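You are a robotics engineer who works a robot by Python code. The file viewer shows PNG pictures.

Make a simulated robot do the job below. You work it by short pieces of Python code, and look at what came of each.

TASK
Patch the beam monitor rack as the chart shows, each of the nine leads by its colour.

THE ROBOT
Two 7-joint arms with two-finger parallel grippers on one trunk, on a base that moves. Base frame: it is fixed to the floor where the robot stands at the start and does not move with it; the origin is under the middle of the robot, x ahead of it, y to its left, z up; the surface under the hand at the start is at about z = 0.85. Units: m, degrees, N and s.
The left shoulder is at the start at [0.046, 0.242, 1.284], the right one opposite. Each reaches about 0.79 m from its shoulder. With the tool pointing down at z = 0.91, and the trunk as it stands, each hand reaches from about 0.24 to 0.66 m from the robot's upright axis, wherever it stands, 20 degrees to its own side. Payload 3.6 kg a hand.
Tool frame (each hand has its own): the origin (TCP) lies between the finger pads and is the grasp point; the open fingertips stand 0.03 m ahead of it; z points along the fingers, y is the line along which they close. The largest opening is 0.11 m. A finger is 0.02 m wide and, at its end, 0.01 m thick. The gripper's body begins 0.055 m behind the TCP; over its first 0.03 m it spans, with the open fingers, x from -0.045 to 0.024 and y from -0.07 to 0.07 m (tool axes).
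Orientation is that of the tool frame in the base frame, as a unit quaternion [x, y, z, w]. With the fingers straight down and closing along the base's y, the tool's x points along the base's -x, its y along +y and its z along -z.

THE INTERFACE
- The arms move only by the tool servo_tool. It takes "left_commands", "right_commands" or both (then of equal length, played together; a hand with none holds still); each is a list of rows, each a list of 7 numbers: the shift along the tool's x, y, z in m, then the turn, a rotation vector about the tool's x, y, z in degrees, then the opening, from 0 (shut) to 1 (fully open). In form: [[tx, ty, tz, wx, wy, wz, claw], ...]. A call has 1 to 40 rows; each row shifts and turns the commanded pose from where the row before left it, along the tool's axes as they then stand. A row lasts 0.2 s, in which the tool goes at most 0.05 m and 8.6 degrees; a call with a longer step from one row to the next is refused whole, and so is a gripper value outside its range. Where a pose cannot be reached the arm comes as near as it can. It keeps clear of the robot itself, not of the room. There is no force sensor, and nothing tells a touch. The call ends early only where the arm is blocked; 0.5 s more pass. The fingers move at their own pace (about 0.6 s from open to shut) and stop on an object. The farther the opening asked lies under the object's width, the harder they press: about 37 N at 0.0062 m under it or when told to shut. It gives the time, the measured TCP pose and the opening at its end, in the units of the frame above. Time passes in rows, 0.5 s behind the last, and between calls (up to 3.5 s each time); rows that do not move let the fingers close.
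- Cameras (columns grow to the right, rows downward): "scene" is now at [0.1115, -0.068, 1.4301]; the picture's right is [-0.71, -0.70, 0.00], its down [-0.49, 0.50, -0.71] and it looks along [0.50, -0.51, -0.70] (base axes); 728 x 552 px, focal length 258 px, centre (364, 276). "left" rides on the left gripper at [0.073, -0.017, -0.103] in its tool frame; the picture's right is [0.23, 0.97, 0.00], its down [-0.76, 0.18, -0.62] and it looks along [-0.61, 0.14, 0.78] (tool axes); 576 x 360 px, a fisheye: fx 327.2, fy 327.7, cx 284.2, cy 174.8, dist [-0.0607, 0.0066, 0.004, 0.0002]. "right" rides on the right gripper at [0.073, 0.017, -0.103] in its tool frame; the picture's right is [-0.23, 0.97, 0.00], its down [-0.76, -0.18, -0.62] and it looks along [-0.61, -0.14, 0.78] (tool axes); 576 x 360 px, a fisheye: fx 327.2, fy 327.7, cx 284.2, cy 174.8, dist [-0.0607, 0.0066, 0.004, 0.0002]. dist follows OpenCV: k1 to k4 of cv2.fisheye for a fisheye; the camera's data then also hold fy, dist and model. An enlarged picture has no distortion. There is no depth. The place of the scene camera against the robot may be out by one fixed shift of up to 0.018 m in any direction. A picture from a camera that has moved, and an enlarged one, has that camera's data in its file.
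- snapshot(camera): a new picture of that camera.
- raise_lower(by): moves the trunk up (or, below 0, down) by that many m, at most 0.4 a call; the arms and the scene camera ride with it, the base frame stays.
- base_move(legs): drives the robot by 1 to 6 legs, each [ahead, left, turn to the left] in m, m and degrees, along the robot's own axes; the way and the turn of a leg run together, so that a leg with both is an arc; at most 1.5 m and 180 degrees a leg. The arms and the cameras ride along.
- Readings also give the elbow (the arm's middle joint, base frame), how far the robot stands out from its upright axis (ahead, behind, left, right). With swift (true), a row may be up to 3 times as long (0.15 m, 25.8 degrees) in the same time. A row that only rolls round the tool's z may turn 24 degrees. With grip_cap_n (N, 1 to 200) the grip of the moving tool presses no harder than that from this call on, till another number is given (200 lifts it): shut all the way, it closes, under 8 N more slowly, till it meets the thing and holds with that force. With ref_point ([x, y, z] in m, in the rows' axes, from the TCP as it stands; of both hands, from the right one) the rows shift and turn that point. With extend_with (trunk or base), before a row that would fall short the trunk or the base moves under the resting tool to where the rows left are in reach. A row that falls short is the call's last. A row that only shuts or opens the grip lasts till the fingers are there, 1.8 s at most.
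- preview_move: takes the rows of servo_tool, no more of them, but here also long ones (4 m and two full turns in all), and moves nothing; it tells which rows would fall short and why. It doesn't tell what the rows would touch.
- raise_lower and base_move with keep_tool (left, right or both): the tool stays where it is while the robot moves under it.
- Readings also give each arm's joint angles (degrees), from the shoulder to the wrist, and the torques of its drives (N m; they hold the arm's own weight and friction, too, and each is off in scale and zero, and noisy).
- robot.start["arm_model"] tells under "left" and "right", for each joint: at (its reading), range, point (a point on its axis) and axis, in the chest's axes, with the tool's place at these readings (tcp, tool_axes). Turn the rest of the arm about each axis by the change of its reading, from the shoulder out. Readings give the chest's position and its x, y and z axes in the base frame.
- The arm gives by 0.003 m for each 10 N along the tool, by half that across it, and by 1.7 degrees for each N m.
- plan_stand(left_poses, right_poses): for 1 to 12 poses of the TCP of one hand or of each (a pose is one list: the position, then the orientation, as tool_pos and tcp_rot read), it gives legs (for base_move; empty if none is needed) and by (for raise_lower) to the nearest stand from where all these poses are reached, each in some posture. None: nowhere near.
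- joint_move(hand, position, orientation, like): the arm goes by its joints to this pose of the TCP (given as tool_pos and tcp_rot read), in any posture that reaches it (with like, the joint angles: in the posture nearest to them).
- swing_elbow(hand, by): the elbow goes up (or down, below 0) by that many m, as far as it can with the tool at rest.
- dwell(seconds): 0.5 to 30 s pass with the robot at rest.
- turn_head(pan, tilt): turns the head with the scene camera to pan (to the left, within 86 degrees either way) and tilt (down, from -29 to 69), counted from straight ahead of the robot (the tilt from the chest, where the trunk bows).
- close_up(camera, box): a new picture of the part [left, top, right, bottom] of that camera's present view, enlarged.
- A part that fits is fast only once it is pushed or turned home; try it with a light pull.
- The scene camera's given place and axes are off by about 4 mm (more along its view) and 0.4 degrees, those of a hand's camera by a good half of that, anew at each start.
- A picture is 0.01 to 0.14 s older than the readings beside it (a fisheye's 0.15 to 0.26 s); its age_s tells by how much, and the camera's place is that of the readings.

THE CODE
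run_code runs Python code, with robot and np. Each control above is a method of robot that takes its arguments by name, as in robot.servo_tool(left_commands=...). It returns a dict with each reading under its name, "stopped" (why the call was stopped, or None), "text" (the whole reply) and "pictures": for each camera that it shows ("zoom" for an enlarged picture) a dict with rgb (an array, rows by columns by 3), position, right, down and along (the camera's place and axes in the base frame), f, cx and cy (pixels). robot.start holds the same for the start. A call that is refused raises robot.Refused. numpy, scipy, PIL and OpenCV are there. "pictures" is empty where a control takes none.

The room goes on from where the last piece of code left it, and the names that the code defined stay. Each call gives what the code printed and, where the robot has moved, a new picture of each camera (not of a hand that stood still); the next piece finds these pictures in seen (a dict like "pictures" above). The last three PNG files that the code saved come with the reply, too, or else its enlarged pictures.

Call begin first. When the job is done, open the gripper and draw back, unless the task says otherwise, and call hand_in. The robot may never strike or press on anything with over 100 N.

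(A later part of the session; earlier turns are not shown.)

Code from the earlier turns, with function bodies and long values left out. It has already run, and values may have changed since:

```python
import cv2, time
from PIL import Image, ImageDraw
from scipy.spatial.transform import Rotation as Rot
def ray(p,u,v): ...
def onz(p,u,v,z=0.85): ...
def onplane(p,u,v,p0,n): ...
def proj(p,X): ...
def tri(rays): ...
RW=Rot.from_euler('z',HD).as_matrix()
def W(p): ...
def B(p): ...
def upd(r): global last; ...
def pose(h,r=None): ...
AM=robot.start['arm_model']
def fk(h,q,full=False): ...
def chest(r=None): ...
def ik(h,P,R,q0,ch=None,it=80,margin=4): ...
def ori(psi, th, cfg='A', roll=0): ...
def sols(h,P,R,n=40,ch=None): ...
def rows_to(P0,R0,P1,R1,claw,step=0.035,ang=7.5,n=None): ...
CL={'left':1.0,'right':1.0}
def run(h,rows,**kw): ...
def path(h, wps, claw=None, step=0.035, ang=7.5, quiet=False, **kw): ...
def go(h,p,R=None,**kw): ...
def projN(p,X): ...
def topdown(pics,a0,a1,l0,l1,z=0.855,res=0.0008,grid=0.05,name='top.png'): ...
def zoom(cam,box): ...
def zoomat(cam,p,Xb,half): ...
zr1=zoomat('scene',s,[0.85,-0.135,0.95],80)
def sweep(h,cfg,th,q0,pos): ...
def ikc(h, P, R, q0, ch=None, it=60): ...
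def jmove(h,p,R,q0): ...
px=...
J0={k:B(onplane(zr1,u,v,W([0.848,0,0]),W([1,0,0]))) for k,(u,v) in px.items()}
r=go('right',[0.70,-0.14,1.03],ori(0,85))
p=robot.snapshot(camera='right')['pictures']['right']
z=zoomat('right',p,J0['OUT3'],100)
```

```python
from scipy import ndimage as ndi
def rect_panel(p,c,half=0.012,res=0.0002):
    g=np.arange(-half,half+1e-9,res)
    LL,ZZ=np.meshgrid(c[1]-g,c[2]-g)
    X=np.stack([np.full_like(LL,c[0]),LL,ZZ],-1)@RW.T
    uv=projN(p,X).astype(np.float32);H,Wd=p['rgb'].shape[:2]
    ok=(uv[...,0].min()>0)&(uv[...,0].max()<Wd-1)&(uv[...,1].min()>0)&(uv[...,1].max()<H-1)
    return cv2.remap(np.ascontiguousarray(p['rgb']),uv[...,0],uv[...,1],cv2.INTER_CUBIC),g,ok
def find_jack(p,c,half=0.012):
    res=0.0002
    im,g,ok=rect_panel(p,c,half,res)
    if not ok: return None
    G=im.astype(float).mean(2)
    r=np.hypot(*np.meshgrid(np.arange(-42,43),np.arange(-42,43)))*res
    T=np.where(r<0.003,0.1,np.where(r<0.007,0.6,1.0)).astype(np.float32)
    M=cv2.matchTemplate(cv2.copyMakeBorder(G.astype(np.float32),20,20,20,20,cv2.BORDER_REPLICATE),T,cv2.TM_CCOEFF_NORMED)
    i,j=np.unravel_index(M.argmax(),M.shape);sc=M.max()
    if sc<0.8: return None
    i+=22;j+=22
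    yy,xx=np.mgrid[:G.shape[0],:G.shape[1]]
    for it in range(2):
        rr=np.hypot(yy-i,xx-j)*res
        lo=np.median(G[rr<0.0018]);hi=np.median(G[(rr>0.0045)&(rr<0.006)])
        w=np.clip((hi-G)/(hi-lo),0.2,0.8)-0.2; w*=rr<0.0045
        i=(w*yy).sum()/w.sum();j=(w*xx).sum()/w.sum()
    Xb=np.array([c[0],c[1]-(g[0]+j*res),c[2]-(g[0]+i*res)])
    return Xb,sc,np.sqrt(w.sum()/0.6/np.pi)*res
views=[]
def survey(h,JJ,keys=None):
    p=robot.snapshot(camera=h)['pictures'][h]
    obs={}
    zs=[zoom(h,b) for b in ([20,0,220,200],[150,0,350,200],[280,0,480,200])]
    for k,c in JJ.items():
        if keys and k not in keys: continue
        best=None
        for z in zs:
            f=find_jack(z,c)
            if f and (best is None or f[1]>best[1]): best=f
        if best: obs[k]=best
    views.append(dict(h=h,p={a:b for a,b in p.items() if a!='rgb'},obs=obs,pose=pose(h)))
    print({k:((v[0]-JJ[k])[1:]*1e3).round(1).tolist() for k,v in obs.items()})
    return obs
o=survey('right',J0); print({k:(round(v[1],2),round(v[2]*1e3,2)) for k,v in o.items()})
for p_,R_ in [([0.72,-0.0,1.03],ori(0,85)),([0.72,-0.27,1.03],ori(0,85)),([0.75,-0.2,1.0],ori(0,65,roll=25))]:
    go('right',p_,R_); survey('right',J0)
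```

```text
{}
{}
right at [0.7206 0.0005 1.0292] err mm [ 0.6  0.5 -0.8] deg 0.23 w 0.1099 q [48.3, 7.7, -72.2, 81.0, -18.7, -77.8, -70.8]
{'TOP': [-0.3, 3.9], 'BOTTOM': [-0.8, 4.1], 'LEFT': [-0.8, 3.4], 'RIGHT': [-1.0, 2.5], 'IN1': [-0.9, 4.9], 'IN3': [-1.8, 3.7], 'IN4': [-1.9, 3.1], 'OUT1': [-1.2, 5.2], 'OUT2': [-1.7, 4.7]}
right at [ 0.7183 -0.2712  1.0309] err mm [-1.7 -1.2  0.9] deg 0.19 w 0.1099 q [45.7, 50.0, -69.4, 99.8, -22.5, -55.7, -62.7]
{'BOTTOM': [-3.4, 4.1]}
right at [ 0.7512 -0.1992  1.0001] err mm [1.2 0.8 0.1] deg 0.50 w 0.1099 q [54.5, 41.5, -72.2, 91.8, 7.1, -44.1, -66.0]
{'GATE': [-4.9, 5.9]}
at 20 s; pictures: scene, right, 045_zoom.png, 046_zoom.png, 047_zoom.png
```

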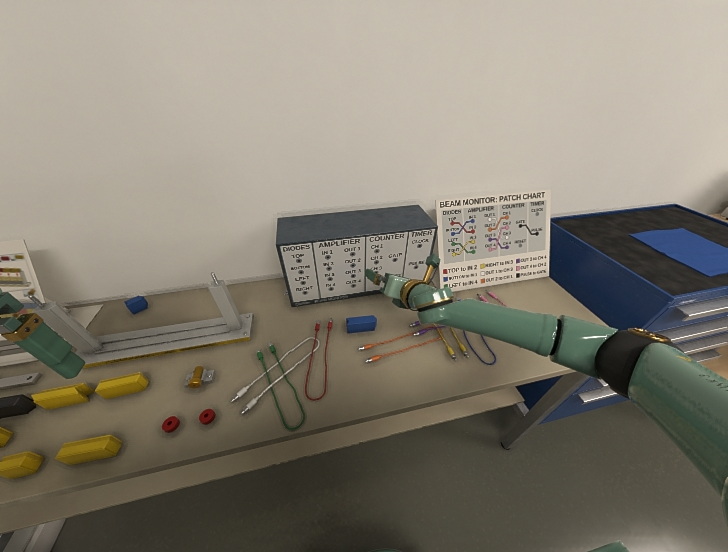

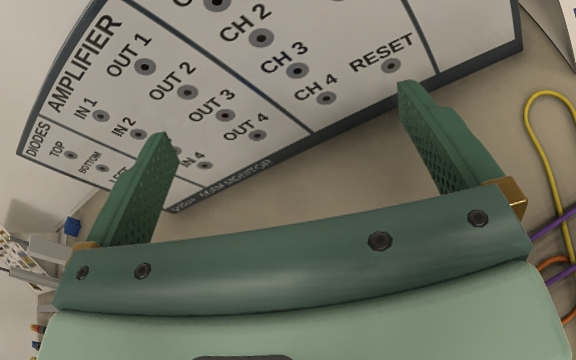

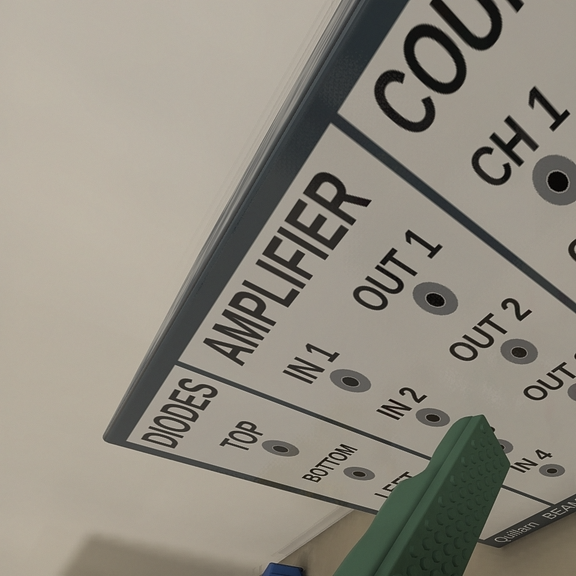

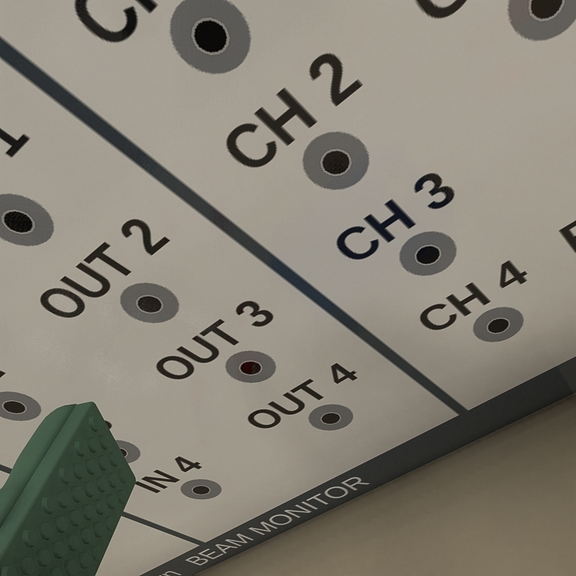

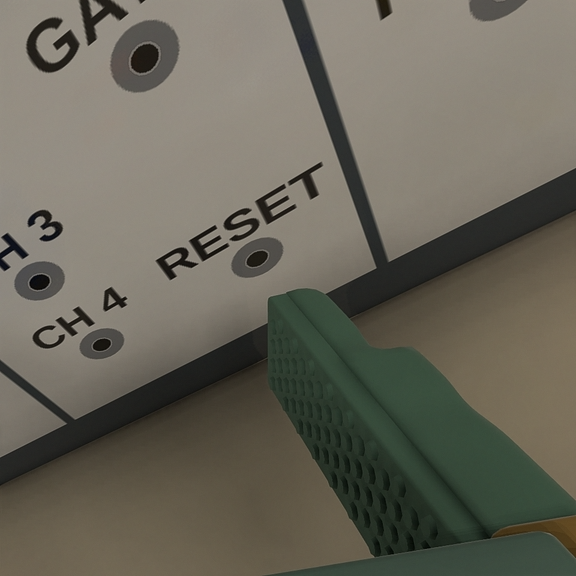

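```python
views=[]
_fj=find_jack
def find_jack(p,c,half=0.017):
    return _fj(p,c,half) or _fj(p,c,0.011)
J1={k:v+np.array([0,-0.004,0.007]) for k,v in J0.items()}
o=survey('right',J1); print({k:(round(v[1],2),round(v[2]*1e3,2)) for k,v in o.items()})
for p_,R_ in [([0.72,-0.28,1.03],ori(0,85)),([0.70,-0.14,1.05],ori(0,85,roll=-25)),([0.72,-0.0,1.03],ori(0,85)),([0.76,0.0,1.0],ori(0,60,roll=-20)),([0.76,-0.08,1.03],ori(25,70)),([0.76,-0.15,1.03],ori(-25,70))]:
    go('right',p_,R_); survey('right',J1)
Image.fromarray(np.zeros((8,8,3),np.uint8)).save('x.png')
```

```text
{'OUT1': [-0.7, -1.3], 'OUT2': [-0.7, -1.5], 'OUT3': [-0.4, -1.3], 'OUT4': [0.6, -1.3], 'CH2': [-1.1, -1.2], 'CH3': [-1.1, -0.3], 'CH4': [-0.5, -0.7], 'RESET': [-1.0, 0.3]}
{'OUT1': (np.float32(0.82), np.float64(3.13)), 'OUT2': (np.float32(0.8), np.float64(3.13)), 'OUT3': (np.float32(0.82), np.float64(3.15)), 'OUT4': (np.float32(0.8), np.float64(3.16)), 'CH2': (np.float32(0.83), np.float64(3.15)), 'CH3': (np.float32(0.83), np.float64(3.13)), 'CH4': (np.float32(0.83), np.float64(3.12)), 'RESET': (np.float32(0.84), np.float64(3.1))}
right at [ 0.7202 -0.28    1.0279] err mm [ 0.2 -0.  -2.1] deg 0.16 w 0.1099 q [45.6, 50.8, -69.2, 99.2, -23.0, -54.7, -62.2]
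{'BOTTOM': [0.1, -2.8], 'LEFT': [-0.4, -3.0], 'RIGHT': [-1.2, -3.5], 'IN1': [-0.8, -1.7], 'IN2': [-1.9, -1.5], 'IN3': [-2.7, -2.2], 'OUT1': [-2.2, -0.8], 'OUT2': [-3.2, -1.0], 'CH1': [-2.9, -0.1], 'CH2': [-3.7, 0.2], 'CH3': [-4.6, 1.1], 'CH4': [-4.7, 0.9], 'GATE': [-4.0, 0.8], 'RESET': [-5.5, 2.2], 'CLOCK': [-3.3, 1.5], 'PULSE': [-4.2, 2.6]}
right at [ 0.7015 -0.1398  1.0505] err mm [1.5 0.2 0.5] deg 0.55 w 0.1099 q [50.2, 32.7, -75.3, 102.9, -10.3, -81.6, -90.6]
{'TOP': [4.2, -5.4], 'LEFT': [3.8, -5.9], 'RIGHT': [3.6, -7.0], 'IN1': [3.0, -4.3], 'OUT1': [2.2, -3.9], 'OUT2': [1.7, -4.5], 'OUT3': [1.2, -4.5], 'OUT4': [1.7, -4.7], 'CH1': [2.1, -3.5], 'CH2': [1.6, -3.7], 'CH3': [0.9, -3.3], 'CH4': [1.1, -4.2], 'GATE': [1.4, -3.4], 'RESET': [0.3, -3.3]}
right at [0.7186 0.0028 1.0303] err mm [-1.4  2.8  0.3] deg 0.38 w 0.1099 q [48.1, 7.3, -72.3, 80.9, -18.7, -78.3, -71.0]
{'TOP': [4.1, -2.7], 'BOTTOM': [3.7, -2.4], 'LEFT': [3.8, -3.0], 'RIGHT': [3.5, -3.9], 'IN1': [3.5, -1.7], 'IN2': [3.0, -1.7], 'IN3': [2.8, -2.7], 'IN4': [2.7, -3.2], 'OUT1': [3.4, -1.4], 'OUT2': [3.0, -1.8], 'CH4': [3.4, -1.1]}
right at [ 0.7617 -0.0016  1.0011] err mm [ 1.7 -1.6  1.1] deg 0.44 w 0.1099 q [56.2, -2.1, -66.6, 63.9, 10.5, -84.9, -99.9]
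{'TOP': [3.2, -2.2], 'BOTTOM': [2.7, -1.7], 'LEFT': [2.8, -1.9], 'RIGHT': [2.6, -2.5], 'IN2': [3.1, -0.6], 'IN3': [2.9, -1.2], 'IN4': [2.8, -1.2], 'OUT2': [4.3, -0.4], 'OUT4': [4.4, 0.9], 'CH3': [6.1, 1.9]}
right at [ 0.7599 -0.0794  1.0294] err mm [-0.1  0.6 -0.6] deg 0.23 w 0.1099 q [56.8, 29.2, -69.6, 87.1, 14.2, -38.1, -111.1]
{'IN1': [3.6, 0.2], 'IN4': [4.0, -1.2], 'OUT1': [3.0, 0.8], 'OUT4': [3.8, 1.8]}
right at [ 0.7585 -0.152   1.0311] err mm [-1.5 -2.   1.1] deg 0.27 w 0.1099 q [44.5, 9.6, -48.6, 80.8, -2.9, -92.1, -80.7]
{'IN1': [-1.3, 0.5], 'OUT1': [-0.9, 0.6], 'OUT2': [-1.3, 0.7], 'OUT3': [-1.7, 1.4], 'CH1': [0.1, 0.6], 'CH2': [-0.4, 1.0], 'CH3': [-0.9, 2.1], 'CH4': [-0.7, 1.9], 'GATE': [0.1, 1.0], 'RESET': [-0.8, 2.3], 'PULSE': [0.8, 1.8]}
at 31 s; pictures: scene, right, x.png
```

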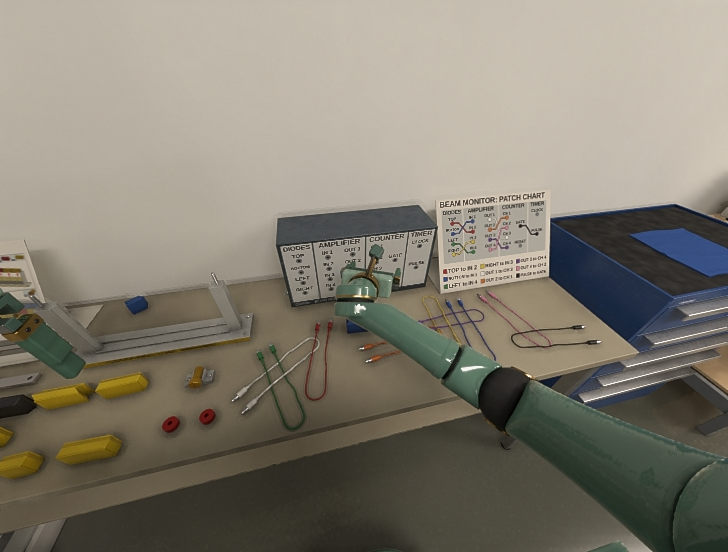

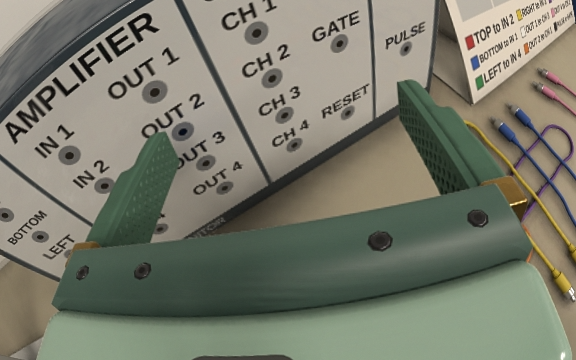

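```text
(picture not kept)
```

```python
from scipy.optimize import least_squares
keys=list(J0)
col={'TOP':0,'BOTTOM':0,'LEFT':0,'RIGHT':0,'IN1':1,'IN2':1,'IN3':1,'IN4':1,'OUT1':2,'OUT2':2,'OUT3':2,'OUT4':2,'CH1':3,'CH2':3,'CH3':3,'CH4':3,'GATE':4,'RESET':4,'CLOCK':5,'PULSE':5}
row={'TOP':0,'BOTTOM':1,'LEFT':2,'RIGHT':3,'IN1':0,'IN2':1,'IN3':2,'IN4':3,'OUT1':0,'OUT2':1,'OUT3':2,'OUT4':3,'CH1':0,'CH2':1,'CH3':2,'CH4':3,'GATE':1,'RESET':3,'CLOCK':0,'PULSE':2}
def camR(p):
    R=np.c_[p['right'],p['down'],p['along']];U,_,Vt=np.linalg.svd(R);return U@Vt
def jpos(x,k):
    l=x[2+col[k]]; return np.array([x[0]+x[1]*(l+0.14),l,x[8+row[k]]])
def resid(x,vs=None):
    out=[]
    for v in vs or views:
        Rc=camR(v['p']);o=v['p']['position']
        o2=o+Rc@x[12:15];R2=Rc@Rot.from_rotvec(x[15:18]).as_matrix()
        for k,f in v['obs'].items():
            d=Rc.T@(W(f[0])-o);d/=np.linalg.norm(d)
            e=R2.T@(W(jpos(x,k))-o2)
            out+=list((e-d*(e@d))*1e3)
    out+=list(x[12:15]/0.003*0.3)+list(x[15:18]/0.005*0.3)
    return np.array(out)
x0=np.r_[0.848,0,[0.036,-0.042,-0.112,-0.182,-0.24,-0.31],[1.027,0.987,0.947,0.907],np.zeros(6)]
s_=least_squares(resid,x0);xs=s_.x
print(xs[:12],xs[12:15]*1e3,np.degrees(xs[15:18]),'rms',np.sqrt((s_.fun**2).mean()))
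cov=np.linalg.inv(s_.jac.T@s_.jac)*(s_.fun**2).mean();print(np.sqrt(np.diag(cov))*1e3)
for v in views:
    e=resid(xs,[v])[:-6].reshape(-1,3);print(len(e),e.mean(0).round(2),e.std(0).round(2))
for v in views:
    P,R=v['pose'];print(R.T@(v['p']['position']-P),np.degrees(Rot.from_matrix(R.T@camR(v['p'])).as_rotvec()))
```

```text
[ 0.8485 -0.0154  0.0352 -0.0441 -0.1141 -0.1857 -0.2441 -0.3187  1.0251  0.9851  0.9451  0.9052] [ 4.2192  5.8176 -2.0741] [ 0.7162 -0.3356 -0.0099] rms 0.7762319550808991
[0.4589 1.9645 0.4667 0.4845 0.4685 0.4827 0.5352 0.642  0.4177 0.3991 0.4139 0.4356 0.573  0.9533 0.4695 2.9227 1.7059 1.2274]
8 [ 0.57 -1.28 -0.36] [0.24 0.36 0.32]
16 [-0.47  1.09 -0.1 ] [0.56 0.66 0.4 ]
14 [ 0.89 -1.35 -0.08] [0.3  0.28 0.29]
11 [ 0.03 -0.46 -0.12] [0.36 0.09 0.15]
10 [-0.78  0.89  0.46] [0.35 0.13 0.28]
4 [0.38 1.42 0.33] [0.89 0.39 0.39]
11 [-0.32  0.19  0.09] [0.32 0.24 0.1 ]
[ 0.0712  0.0173 -0.1023] [-27.4635 -34.5792  98.8985]
[ 0.0736  0.0177 -0.1026] [-27.4465 -34.5308  98.83  ]
[ 0.0714  0.0167 -0.1041] [-27.5063 -34.5817  98.6066]
[ 0.0716  0.0166 -0.1046] [-27.1988 -34.5164  98.8022]
[ 0.0712  0.0166 -0.1046] [-27.3711 -34.4505  98.8506]
[ 0.0723  0.0159 -0.1026] [-27.3691 -34.6167  98.688 ]
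[ 0.0713  0.017  -0.1028] [-27.2026 -34.4835  98.7783]
at 31 s; pictures: none, as the robot has not moved
```

```python
def resid2(y,vs):
    x=y[:18];out=[]
    for i,v in enumerate(vs):
        n=y[18+6*i:24+6*i]
        Rc=camR(v['p']);o=v['p']['position']
        o2=o+Rc@(x[12:15]+n[:3]);R2=Rc@Rot.from_rotvec(x[15:18]+n[3:]).as_matrix()
        for k,f in v['obs'].items():
            d=Rc.T@(W(f[0])-o);d/=np.linalg.norm(d)
            e=R2.T@(W(jpos(x,k))-o2)
            out+=list((e-d*(e@d))*1e3/0.1)
        out+=list(n[:3]/0.0008)+list(n[3:]/0.003)
    out+=list(x[12:15]/0.002)+list(x[15:18]/0.003)
    return np.array(out)
s2=least_squares(resid2,np.r_[xs,np.zeros(6*len(views))],args=(views,));y=s2.x
print(y[:12],y[12:15]*1e3,np.degrees(y[15:18]),'rms',np.sqrt((s2.fun**2).mean()))
cov=np.linalg.inv(s2.jac.T@s2.jac);print(np.sqrt(np.diag(cov))[:18]*1e3)
for i,v in enumerate(views):
    n=y[18+6*i:24+6*i];P,R=v['pose'];Rc=camR(v['p'])
    o2=v['p']['position']+Rc@(y[12:15]+n[:3])
    print(n[:3]*1e3,np.degrees(n[3:]),R.T@(o2-P))
print(np.diff(y[2:8]),np.diff(y[8:12]))
```

```text
[ 0.8523 -0.0157  0.0365 -0.0427 -0.113  -0.1842 -0.2423 -0.3156  1.0242  0.9841  0.944   0.9039] [1.168  0.7941 1.295 ] [0.0645 0.0394 0.0375] rms 0.5043016989315415
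[1.1399 2.0018 1.035  0.9421 0.9134 0.9451 1.0132 1.1433 1.0068 0.98   0.9739 0.9897 0.8544 1.007  1.1146 1.2547 1.4419 1.7053]
[ 0.0123  0.1168 -0.8405] [ 0.4033  0.3194 -0.1412] [ 0.0699  0.0182 -0.1025]
[-0.2635  0.4931  0.4131] [-0.3429 -0.2527  0.3918] [ 0.0714  0.0181 -0.1021]
[ 0.9407 -0.983  -0.3193] [ 0.1561 -0.1633  0.0543] [ 0.0704  0.0186 -0.1032]
[ 0.2396 -0.3066  0.2153] [-0.008  -0.0051  0.033 ] [ 0.07    0.0177 -0.1037]
[-0.7567 -0.0651 -0.1123] [-0.0045 -0.0894 -0.0095] [ 0.0698  0.0167 -0.1041]
[-0.0586  0.5686  0.6061] [-0.0205  0.5923  0.18  ] [ 0.0699  0.0164 -0.102 ]
[0.073  0.3033 0.2447] [-0.1189 -0.3618 -0.4711] [ 0.0693  0.0178 -0.1022]
[-0.0792 -0.0702 -0.0712 -0.0582 -0.0732] [-0.0401 -0.0401 -0.0401]
at 31 s; pictures: none, as the robot has not moved
```

```python
JW={k:W(jpos(y,k)) for k in keys}
HE={'right':(y[12:15].copy(),y[15:18].copy())}
HD=np.radians(-22.3); RW=Rot.from_euler('z',HD).as_matrix()
J={k:B(v) for k,v in JW.items()}
PA=np.mean([v[0] for v in J.values()])
for k in J: J[k][0]=PA
print(PA,{k:v[1:].round(4).tolist() for k,v in J.items()})
find_jack_old=find_jack
r=path('right',[([0.68,-0.2,1.03],ori(0,45)),([0.66,-0.27,0.95],ori(0,45))],claw=0.27)
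p=robot.snapshot(camera='right')['pictures']['right']
z=zoomat('right',p,[0.69,-0.28,0.857],80)
z2=zoom('right',[230,80,350,200])
```

```text
0.8499529840289888 {'TOP': [0.0231, 1.0242], 'BOTTOM': [0.0231, 0.9841], 'LEFT': [0.0231, 0.944], 'RIGHT': [0.0231, 0.9039], 'IN1': [-0.0561, 1.0242], 'IN2': [-0.0561, 0.9841], 'IN3': [-0.0561, 0.944], 'IN4': [-0.0561, 0.9039], 'OUT1': [-0.1263, 1.0242], 'OUT2': [-0.1263, 0.9841], 'OUT3': [-0.1263, 0.944], 'OUT4': [-0.1263, 0.9039], 'CH1': [-0.1975, 1.0242], 'CH2': [-0.1975, 0.9841], 'CH3': [-0.1975, 0.944], 'CH4': [-0.1975, 0.9039], 'GATE': [-0.2557, 0.9841], 'RESET': [-0.2557, 0.9039], 'CLOCK': [-0.329, 1.0242], 'PULSE': [-0.329, 0.944]}
right at [ 0.6597 -0.2677  0.9511] err mm [-0.3  2.3  1.1] deg 0.48 w 0.0301 q [28.9, 40.6, -39.6, 105.2, 37.0, -74.0, -114.8]
at 33 s; pictures: scene, right, 086_zoom.png, 087_zoom.png
```

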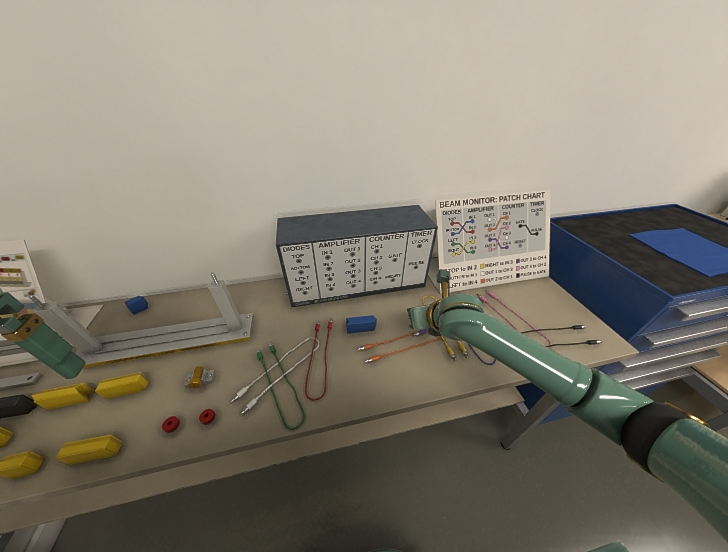

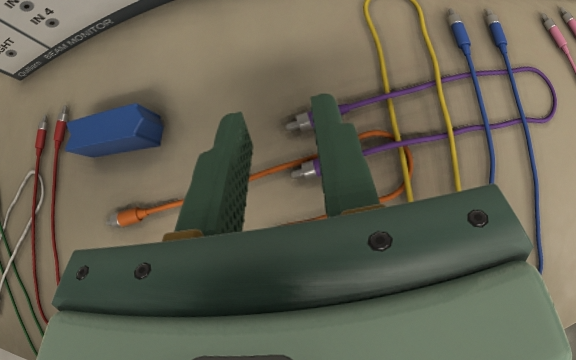

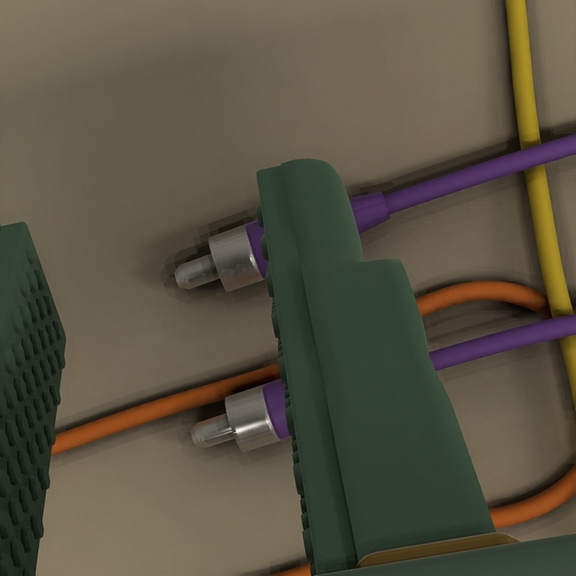

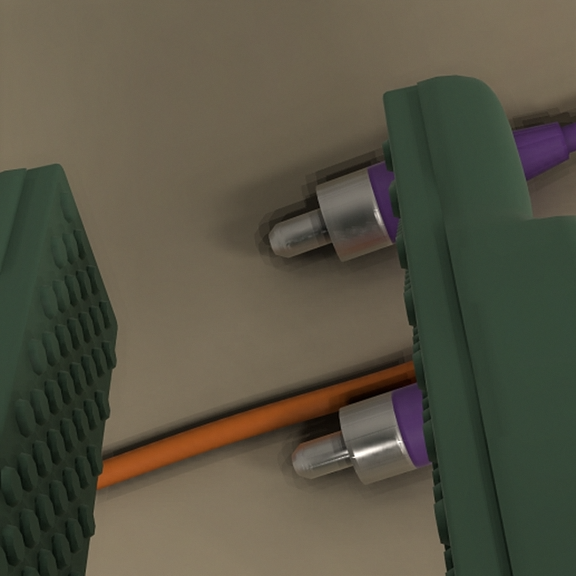

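```python
def corr(p,h='right'):
    q=dict(p);Rc=camR(p);t,w=HE[h]
    R2=Rc@Rot.from_rotvec(w).as_matrix()
    q['position']=p['position']+Rc@t;q['right'],q['down'],q['along']=R2.T
    return q
def snap(h): return robot.snapshot(camera=h)['pictures'][h]
r=go('right',[0.70,-0.42,0.915],ori(0,45),claw=0.6)
p=snap('right')
za=corr(zoomat('right',p,[0.75,-0.42,0.857],70))
ia=topdown(za,0.70,0.81,-0.48,-0.37,z=0.857,res=0.0002,grid=0.01,name=None)
r=go('right',[0.70,-0.43,0.915],ori(0,75))
p=snap('right')
zb=corr(zoomat('right',p,[0.75,-0.42,0.857],70))
ib=topdown(zb,0.70,0.81,-0.48,-0.37,z=0.857,res=0.0002,grid=0.01,name=None)
def side(ims,name='v.png'):
    ims=[Image.fromarray(i['rgb']) if isinstance(i,dict) else (Image.fromarray(i) if isinstance(i,np.ndarray) else i) for i in ims]
    o=Image.new('RGB',(sum(i.width for i in ims),max(i.height for i in ims)));x=0
    for i in ims: o.paste(i,(x,0));x+=i.width
    o.save(name)
side([ia,ib]);print(B(za['position']),B(zb['position']))
```

```text
right at [ 0.7005 -0.4222  0.9122] err mm [ 0.5 -2.2 -2.8] deg 0.26 w 0.0661 q [34.1, 50.8, -41.5, 80.1, 51.2, -44.4, -142.6]
right at [ 0.6988 -0.43    0.9152] err mm [-1.2  0.   0.2] deg 0.18 w 0.0661 q [14.1, 37.3, -15.7, 76.5, 5.3, -6.4, -142.1]
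[ 0.6777 -0.4399  1.0334] [ 0.6187 -0.4468  1.0087]
at 36 s; pictures: scene, right, v.png
```

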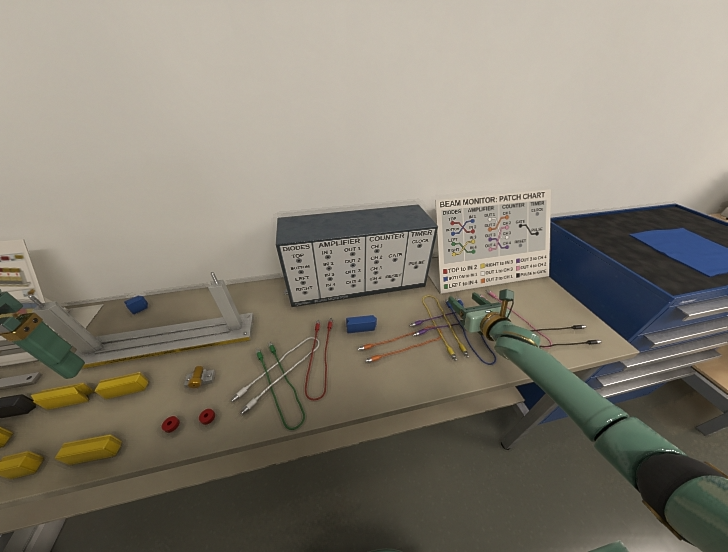

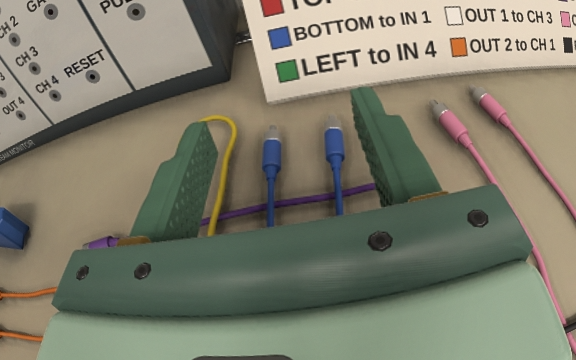

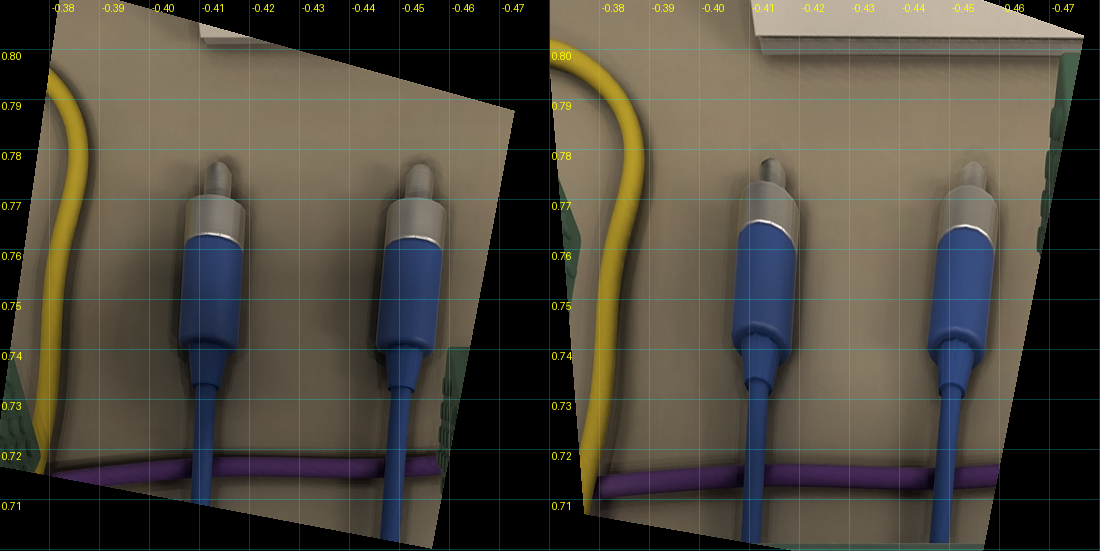

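```python
# nominal camera in tool frame: mean over views
def cam_in_tool(vs):
    ts=[];Rs=[]
    for v in vs:
        P,R=v['pose'];ts.append(R.T@(v['p']['position']-P));Rs.append(R.T@camR(v['p']))
    return np.mean(ts,0),Rot.from_matrix(Rs).mean().as_matrix()
ct,cR_=cam_in_tool(views);print(ct,cR_.T)
def toolcam(p,ct,cR_):
    q=dict(p);q['position']=ct;q['right'],q['down'],q['along']=cR_.T;return q
r=go('right',[0.68,-0.40,0.97],ori(0,45),claw=1.0)
zo1=zoom('right',[120,90,220,190]);zo2=zoom('right',[360,60,460,160])
r=go('right',[0.68,-0.40,0.97],ori(0,45),claw=0.11)
robot.dwell(seconds=1)
zo3=zoom('right',[230,60,330,160])
side([zo1,zo2,zo3])
print(r['right_width'])
```

```text
[ 0.0718  0.0168 -0.1034] [[-0.2277  0.9737  0.0003]
 [-0.7618 -0.178  -0.6229]
 [-0.6065 -0.1421  0.7823]]
right at [ 0.6824 -0.3977  0.9707] err mm [2.4 2.3 0.7] deg 0.34 w 0.1099 q [31.4, 54.7, -35.7, 95.0, 52.7, -57.2, -133.3]
right at [ 0.6788 -0.4006  0.9704] err mm [-1.2 -0.6  0.4] deg 0.47 w 0.0116 q [30.8, 55.1, -35.5, 95.6, 51.7, -57.3, -132.4]
0.0116
at 39 s; pictures: scene, right, v.png
```

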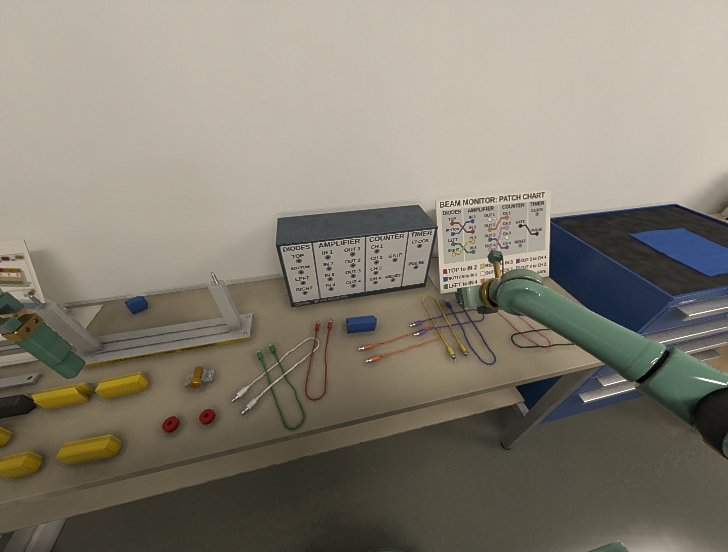

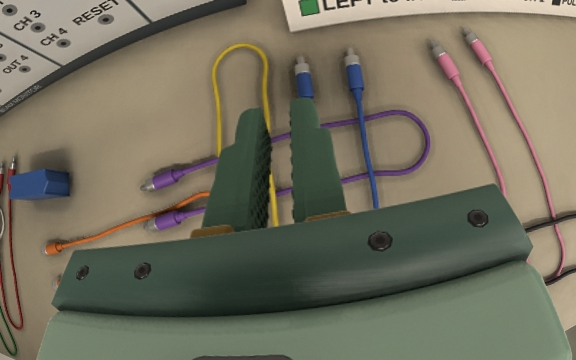

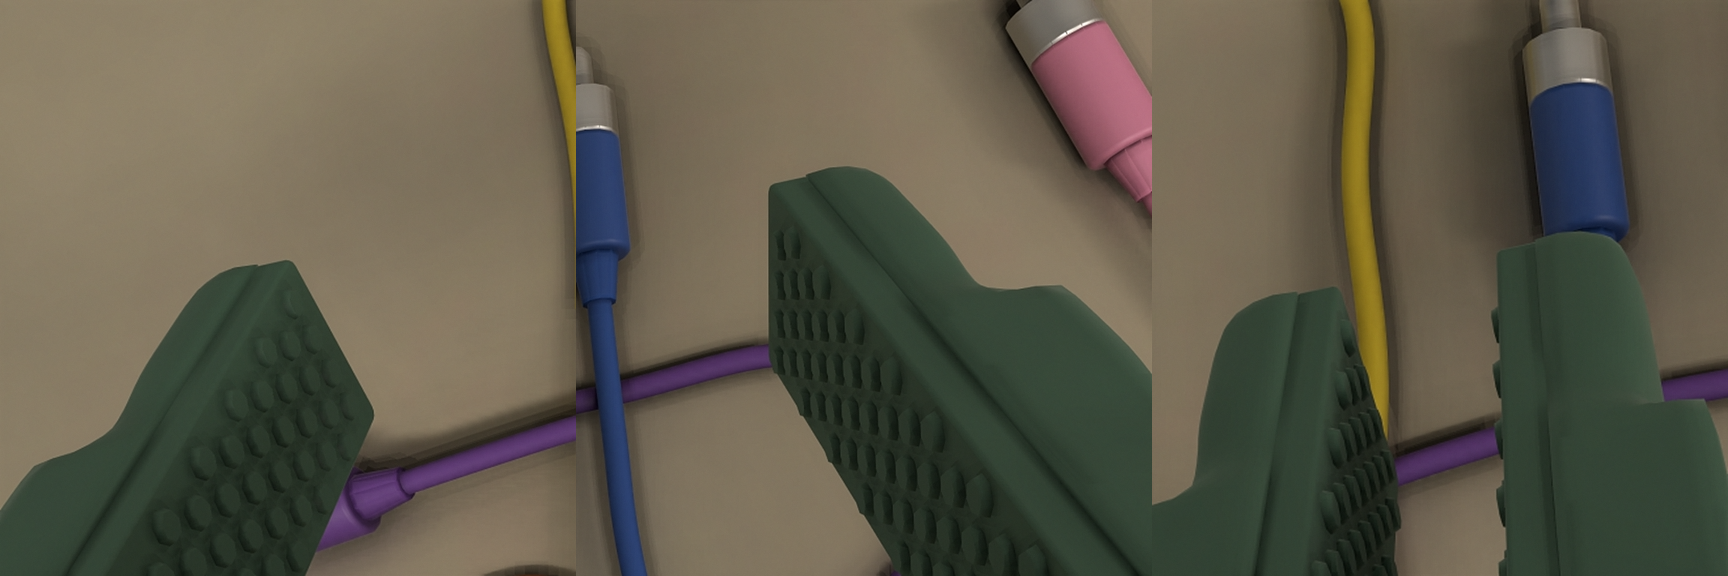

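```python
def cray(p,u,v):
    d=np.array([(u-p['cx'])/p['f'],(v-p['cy'])/p.get('fy',p['f']),1.]);return d/np.linalg.norm(d)
obsF=[(cray(zo1,293,261),0,-1,0.1099),(cray(zo1,375,415),1,-1,0.1099),(cray(zo2,193,185),0,1,0.1099),(cray(zo2,194,368),1,1,0.1099),(cray(zo3,188,288),0,-1,0.012),(cray(zo3,345,252),0,1,0.012)]
def rf(x):
    t=ct+x[:3];Rc=cR_@Rot.from_rotvec(x[3:6]).as_matrix();out=[]
    for d,c,s,w in obsF:
        X=np.array([x[6]*(1 if c==0 else -1),s*(w/2+x[8]),x[7]]);e=Rc.T@(X-t)
        out+=list((e-d*(e@d))/1e-4)
    return np.r_[out,x[:3]/0.002,x[3:6]/0.003,(x[7]-0.03)/0.0003,(x[6]-0.01)/0.002]
sf=least_squares(rf,np.r_[np.zeros(6),0.01,0.03,0.0005]);print(sf.x[:3]*1e3,np.degrees(sf.x[3:6]),sf.x[6:]*1e3,sf.fun.round(1))
print('HE from jacks in tool',cR_@HE['right'][0]*1e3,np.degrees(HE['right'][1]))
print(np.sqrt(np.diag(np.linalg.inv(sf.jac.T@sf.jac)))*1e3)
```

```text
[-0.5643  1.4178  2.6875] [0.088  0.0093 0.0017] [ 9.809  29.9395  0.5623] [-1.3 -1.5 -0.7  1.6  1.4  0.6  0.7  2.1  0.4 -0.4 -2.  -0.2 -0.6 -0.7 -0.2 -0.1  0.8  0.2 -0.3  0.7  1.3  0.5  0.1  0.  -0.2 -0.1]
HE from jacks in tool [-1.6563  0.812   0.5188] [0.0645 0.0394 0.0375]
[0.3981 0.3544 0.431  2.8013 2.2059 1.0125 0.0532 0.2968 0.0807]
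at 39 s; pictures: none, as the robot has not moved
```

```python
CT={'right':(ct+sf.x[:3],cR_@Rot.from_rotvec(sf.x[3:6]).as_matrix())}
HE['right']=(cR_.T@sf.x[:3],sf.x[3:6].copy())
def find_jack(p,c,half=0.014,res=0.0002,thr=0.8):
    g=np.arange(-half,half+1e-9,res)
    LL,ZZ=np.meshgrid(c[1]-g,c[2]-g)
    X=np.stack([np.full_like(LL,c[0]),LL,ZZ],-1)@RW.T
    uv=projN(p,X).astype(np.float32);H,Wd=p['rgb'].shape[:2]
    m=len(g)//2
    if not(0<uv[m,m,0]<Wd and 0<uv[m,m,1]<H): return None
    im=cv2.remap(np.ascontiguousarray(p['rgb']),uv[...,0],uv[...,1],cv2.INTER_CUBIC)
    G=im.astype(np.float32).mean(2)
    n=int(0.0085/res)
    r=np.hypot(*np.meshgrid(np.arange(-n,n+1),np.arange(-n,n+1)))*res
    T=np.where(r<0.0031,0.15,np.where(r<0.0072,0.6,1.0)).astype(np.float32)
    M=cv2.matchTemplate(G,T,cv2.TM_CCOEFF_NORMED,mask=(r<=0.0085).astype(np.float32));M=np.nan_to_num(M,nan=0,posinf=0,neginf=0)
    i,j=np.unravel_index(M.argmax(),M.shape);sc=float(M.max())
    if sc<thr: return None
    i+=n;j+=n
    # radial edges of ring and hole
    ang=np.linspace(0,2*np.pi,48,endpoint=False);pts=[]
    Gs=ndi.gaussian_filter(G,0.8)
    for r0,r1 in ((0.0022,0.004),(0.0060,0.0084)):
        rr=np.arange(r0,r1,0.00005)/res
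        V=ndi.map_coordinates(Gs,[i+np.outer(np.sin(ang),rr),j+np.outer(np.cos(ang),rr)],order=3,mode='nearest')
        D=np.gradient(V,axis=1);k=D.argmax(1);pts.append((rr[k]*res,D.max(1)))
    def f(x): return np.r_[pts[0][0]-x[2]-x[0]*np.sin(ang)-x[1]*np.cos(ang),pts[1][0]-x[3]-x[0]*np.sin(ang)-x[1]*np.cos(ang)]*1e3
    s=least_squares(f,[0,0,0.003,0.007],loss='cauchy',f_scale=0.1,x_scale=1e-3)
    q=np.mean(np.abs(s.fun)<0.25)
    if q<0.7: return None
    return np.array([c[0],c[1]-(g[0]+j*res+s.x[1]),c[2]-(g[0]+i*res+s.x[0])]),sc,q,s.x[2],s.x[3]
def withpose(z,o,R):
    q=dict(z);q['position']=o;q['right'],q['down'],q['along']=R.T;return q
def pnp(zs,h,verbose=True,skip=()):
    # zs: pictures (already corr'ed) from one camera pose; returns camera pose fitted to the panel
    o=zs[0]['position'];Rc=camR(zs[0]);obs=[]
    for k,c in J.items():
        if k in skip: continue
        best=None
        for z in zs:
            f=find_jack(z,c)
            if f and (best is None or f[2]*z['f']>best[0]): best=(f[2]*z['f'],f)
        if best:
            d=Rc.T@(W(best[1][0])-o);obs.append((k,d/np.linalg.norm(d)))
    def f(x):
        R2=Rc@Rot.from_rotvec(x[3:]).as_matrix();out=[]
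        for k,d in obs:
            e=R2.T@(W(J[k])-o-x[:3]);out+=list((e-d*(e@d))/0.00007)
        return np.r_[out,x[:3]/0.002,x[3:]/0.006]
    s=least_squares(f,np.zeros(6),loss='soft_l1',x_scale=1e-3)
    if verbose: print(h,'pnp',[k for k,_ in obs],'rms mm %.3f'%(np.sqrt((s.fun[:-6]**2).mean())*0.07 if obs else -1),'shift',(B(s.x[:3])*1e3).round(1),np.degrees(s.x[3:]).round(2))
    return o+s.x[:3],Rc@Rot.from_rotvec(s.x[3:]).as_matrix(),[k for k,_ in obs]
def cam2tool(h,o,Rc):
    t,R=CT[h];Rt=Rc@R.T;return o-Rt@t,Rt
def measure(h='right',boxes=([60,0,260,200],[200,0,360,160],[300,0,500,200])):
    zs=[corr(zoom(h,b),h) for b in boxes]
    o,Rc,ks=pnp(zs,h);P,R=cam2tool(h,o,Rc)
    return B(P),R,zs
r=go('right',[0.79,-0.1975,0.965],ori(0,45),claw=0.11)
def rep():
    P,R,zs=measure();print('   vis',P,np.degrees(Rot.from_matrix(RW.T@R@ori(0,45).T@RW).as_rotvec()).round(2),'read',B(pose('right')[0]),'cam',B(cam2tool('right',zs[0]['position'],camR(zs[0]))[0]));return zs
def nudge(h,db,n=1,R=None,**kw):
    R=pose(h)[1] if R is None else R
    return run(h,[[*map(float,R.T@W(db)/n),0,0,0,CL[h]]]*n,**kw)
zs=rep()
for d in ([0,0,0],[0,0,0],[0,0.001,0],[0,0,0.001],[0,-0.001,-0.001],[0.003,0,0]):
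    nudge('right',d);print(d);zs=rep()
side(zs)
```

```text
right at [ 0.7904 -0.1981  0.964 ] err mm [ 0.4 -0.6 -1. ] deg 0.20 w 0.0116 q [50.2, 18.8, -44.4, 70.0, 35.6, -68.2, -124.8]
right pnp ['CH3'] rms mm 0.001 shift [-1.4  2.5 -0.4] [-0.12 -0.09 -0.04]
   vis [ 0.7905 -0.1973  0.9637] [0.07 0.12 0.01] read [ 0.7904 -0.1981  0.964 ] cam [ 0.7921 -0.2001  0.9641]
[0, 0, 0]
right pnp [] rms mm -1.000 shift [0. 0. 0.] [0. 0. 0.]
   vis [ 0.7922 -0.2     0.9641] [-0.01  0.01 -0.04] read [ 0.7905 -0.1981  0.9639] cam [ 0.7922 -0.2     0.9641]
[0, 0, 0]
right pnp [] rms mm -1.000 shift [0. 0. 0.] [0. 0. 0.]
   vis [ 0.7923 -0.1999  0.964 ] [-0.03  0.02 -0.04] read [ 0.7905 -0.1979  0.9638] cam [ 0.7923 -0.1999  0.964 ]
[0, 0.001, 0]
right pnp [] rms mm -1.000 shift [0. 0. 0.] [0. 0. 0.]
   vis [ 0.7893 -0.198   0.9642] [ 0.07  0.02 -0.16] read [ 0.7902 -0.1989  0.965 ] cam [ 0.7893 -0.198   0.9642]
[0, 0, 0.001]
right pnp [] rms mm -1.000 shift [0. 0. 0.] [0. 0. 0.]
   vis [ 0.7887 -0.1978  0.9646] [ 0.08  0.01 -0.16] read [ 0.7896 -0.1988  0.9654] cam [ 0.7887 -0.1978  0.9646]
[0, -0.001, -0.001]
right pnp ['CH3'] rms mm 0.001 shift [-1.3  0.9 -0.6] [-0.13 -0.03 -0.02]
   vis [ 0.7884 -0.1991  0.9651] [ 0.23  0.08 -0.12] read [ 0.7893 -0.1987  0.9646] cam [ 0.79   -0.2001  0.9657]
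[0.003, 0, 0]
right pnp ['GATE'] rms mm 0.001 shift [-1.4  0.8 -1.5] [-0.13 -0.04  0.02]
   vis [ 0.7922 -0.1988  0.9635] [ 0.18  0.25 -0.1 ] read [ 0.7922 -0.1985  0.9643] cam [ 0.7939 -0.1998  0.965 ]
at 45 s; pictures: scene, right, v.png
```

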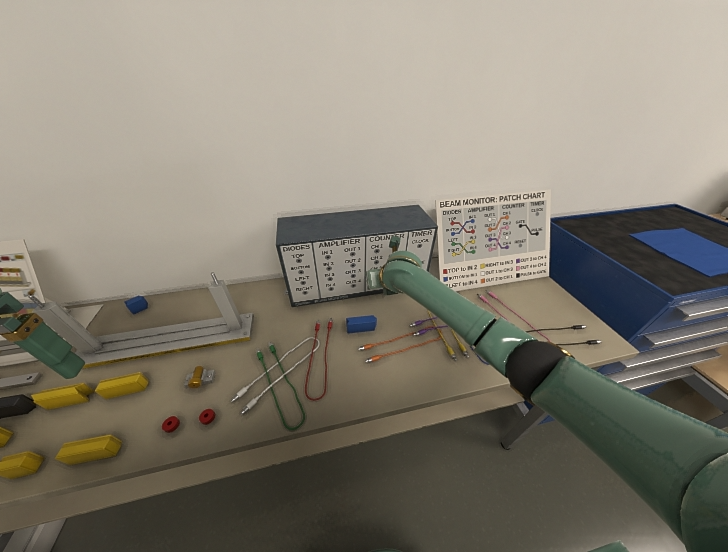

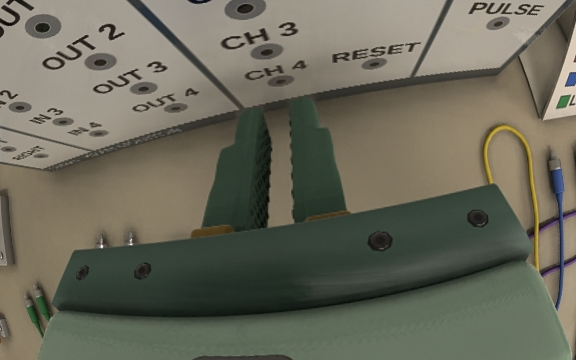

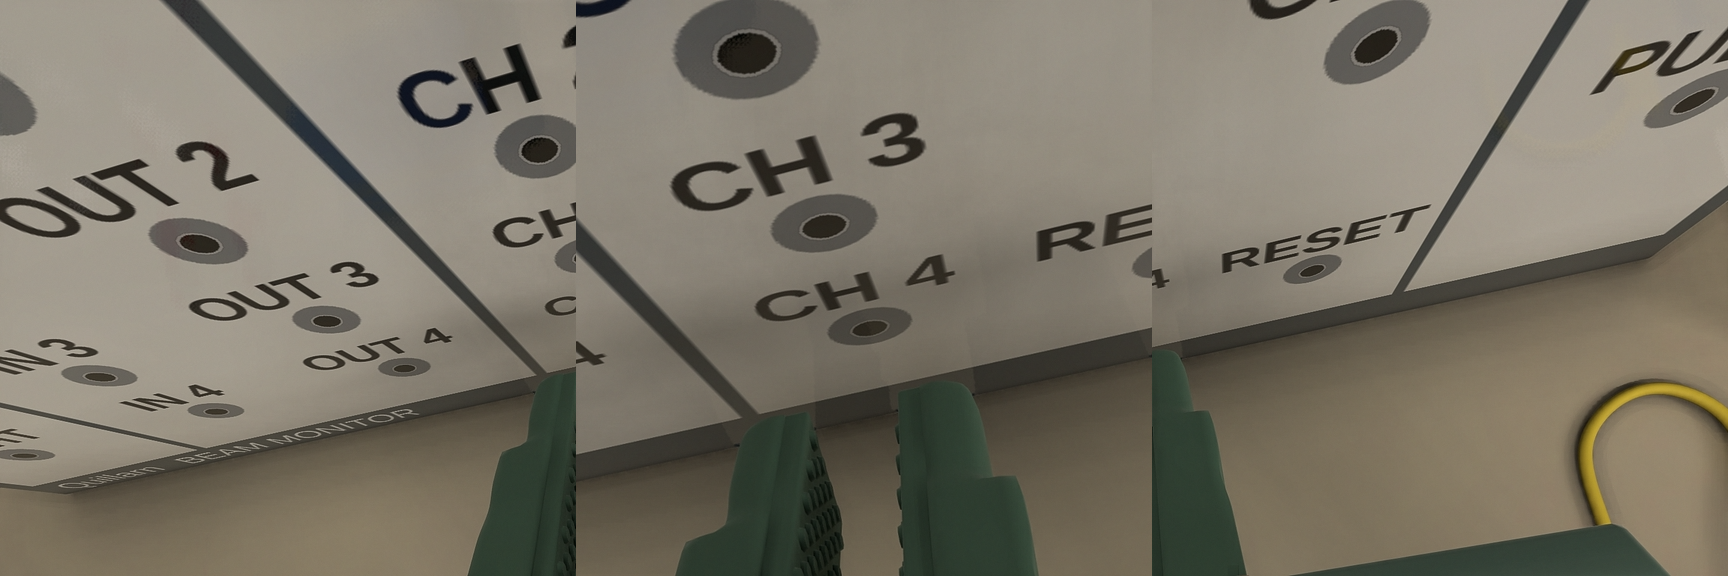

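```python
ims=[rect_panel(z,J[k],0.014,0.0001)[0] for z,k in ((zs[1],'CH2'),(zs[1],'CH3'),(zs[1],'CH4'),(zs[0],'OUT3'),(zs[0],'OUT4'))]
side(ims)
G=ims[1].astype(float).mean(2);i,j=ndi.center_of_mass(G<G.min()+15);print(i,j)
yy,xx=np.mgrid[:G.shape[0],:G.shape[1]];rr=np.hypot(yy-i,xx-j)*0.1
print([(round(a,1),int(G[(rr>=a)&(rr<a+0.2)].mean())) for a in np.arange(2,10,0.2)])
```

```text
132.15671042057326 142.3836056790785
[(np.float64(2.0), 70), (np.float64(2.2), 70), (np.float64(2.4), 69), (np.float64(2.6), 69), (np.float64(2.8), 72), (np.float64(3.0), 75), (np.float64(3.2), 78), (np.float64(3.4), 80), (np.float64(3.6), 83), (np.float64(3.8), 83), (np.float64(4.0), 85), (np.float64(4.2), 85), (np.float64(4.4), 86), (np.float64(4.6), 88), (np.float64(4.8), 89), (np.float64(5.0), 89), (np.float64(5.2), 90), (np.float64(5.4), 91), (np.float64(5.6), 93), (np.float64(5.8), 93), (np.float64(6.0), 95), (np.float64(6.2), 95), (np.float64(6.4), 96), (np.float64(6.6), 97), (np.float64(6.8), 99), (np.float64(7.0), 100), (np.float64(7.2), 102), (np.float64(7.4), 104), (np.float64(7.6), 107), (np.float64(7.8), 108), (np.float64(8.0), 107), (np.float64(8.2), 107), (np.float64(8.4), 107), (np.float64(8.6), 107), (np.float64(8.8), 108), (np.float64(9.0), 109), (np.float64(9.2), 109), (np.float64(9.4), 110), (np.float64(9.6), 110), (np.float64(9.8), 111)]
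at 45 s; pictures: v.png
```

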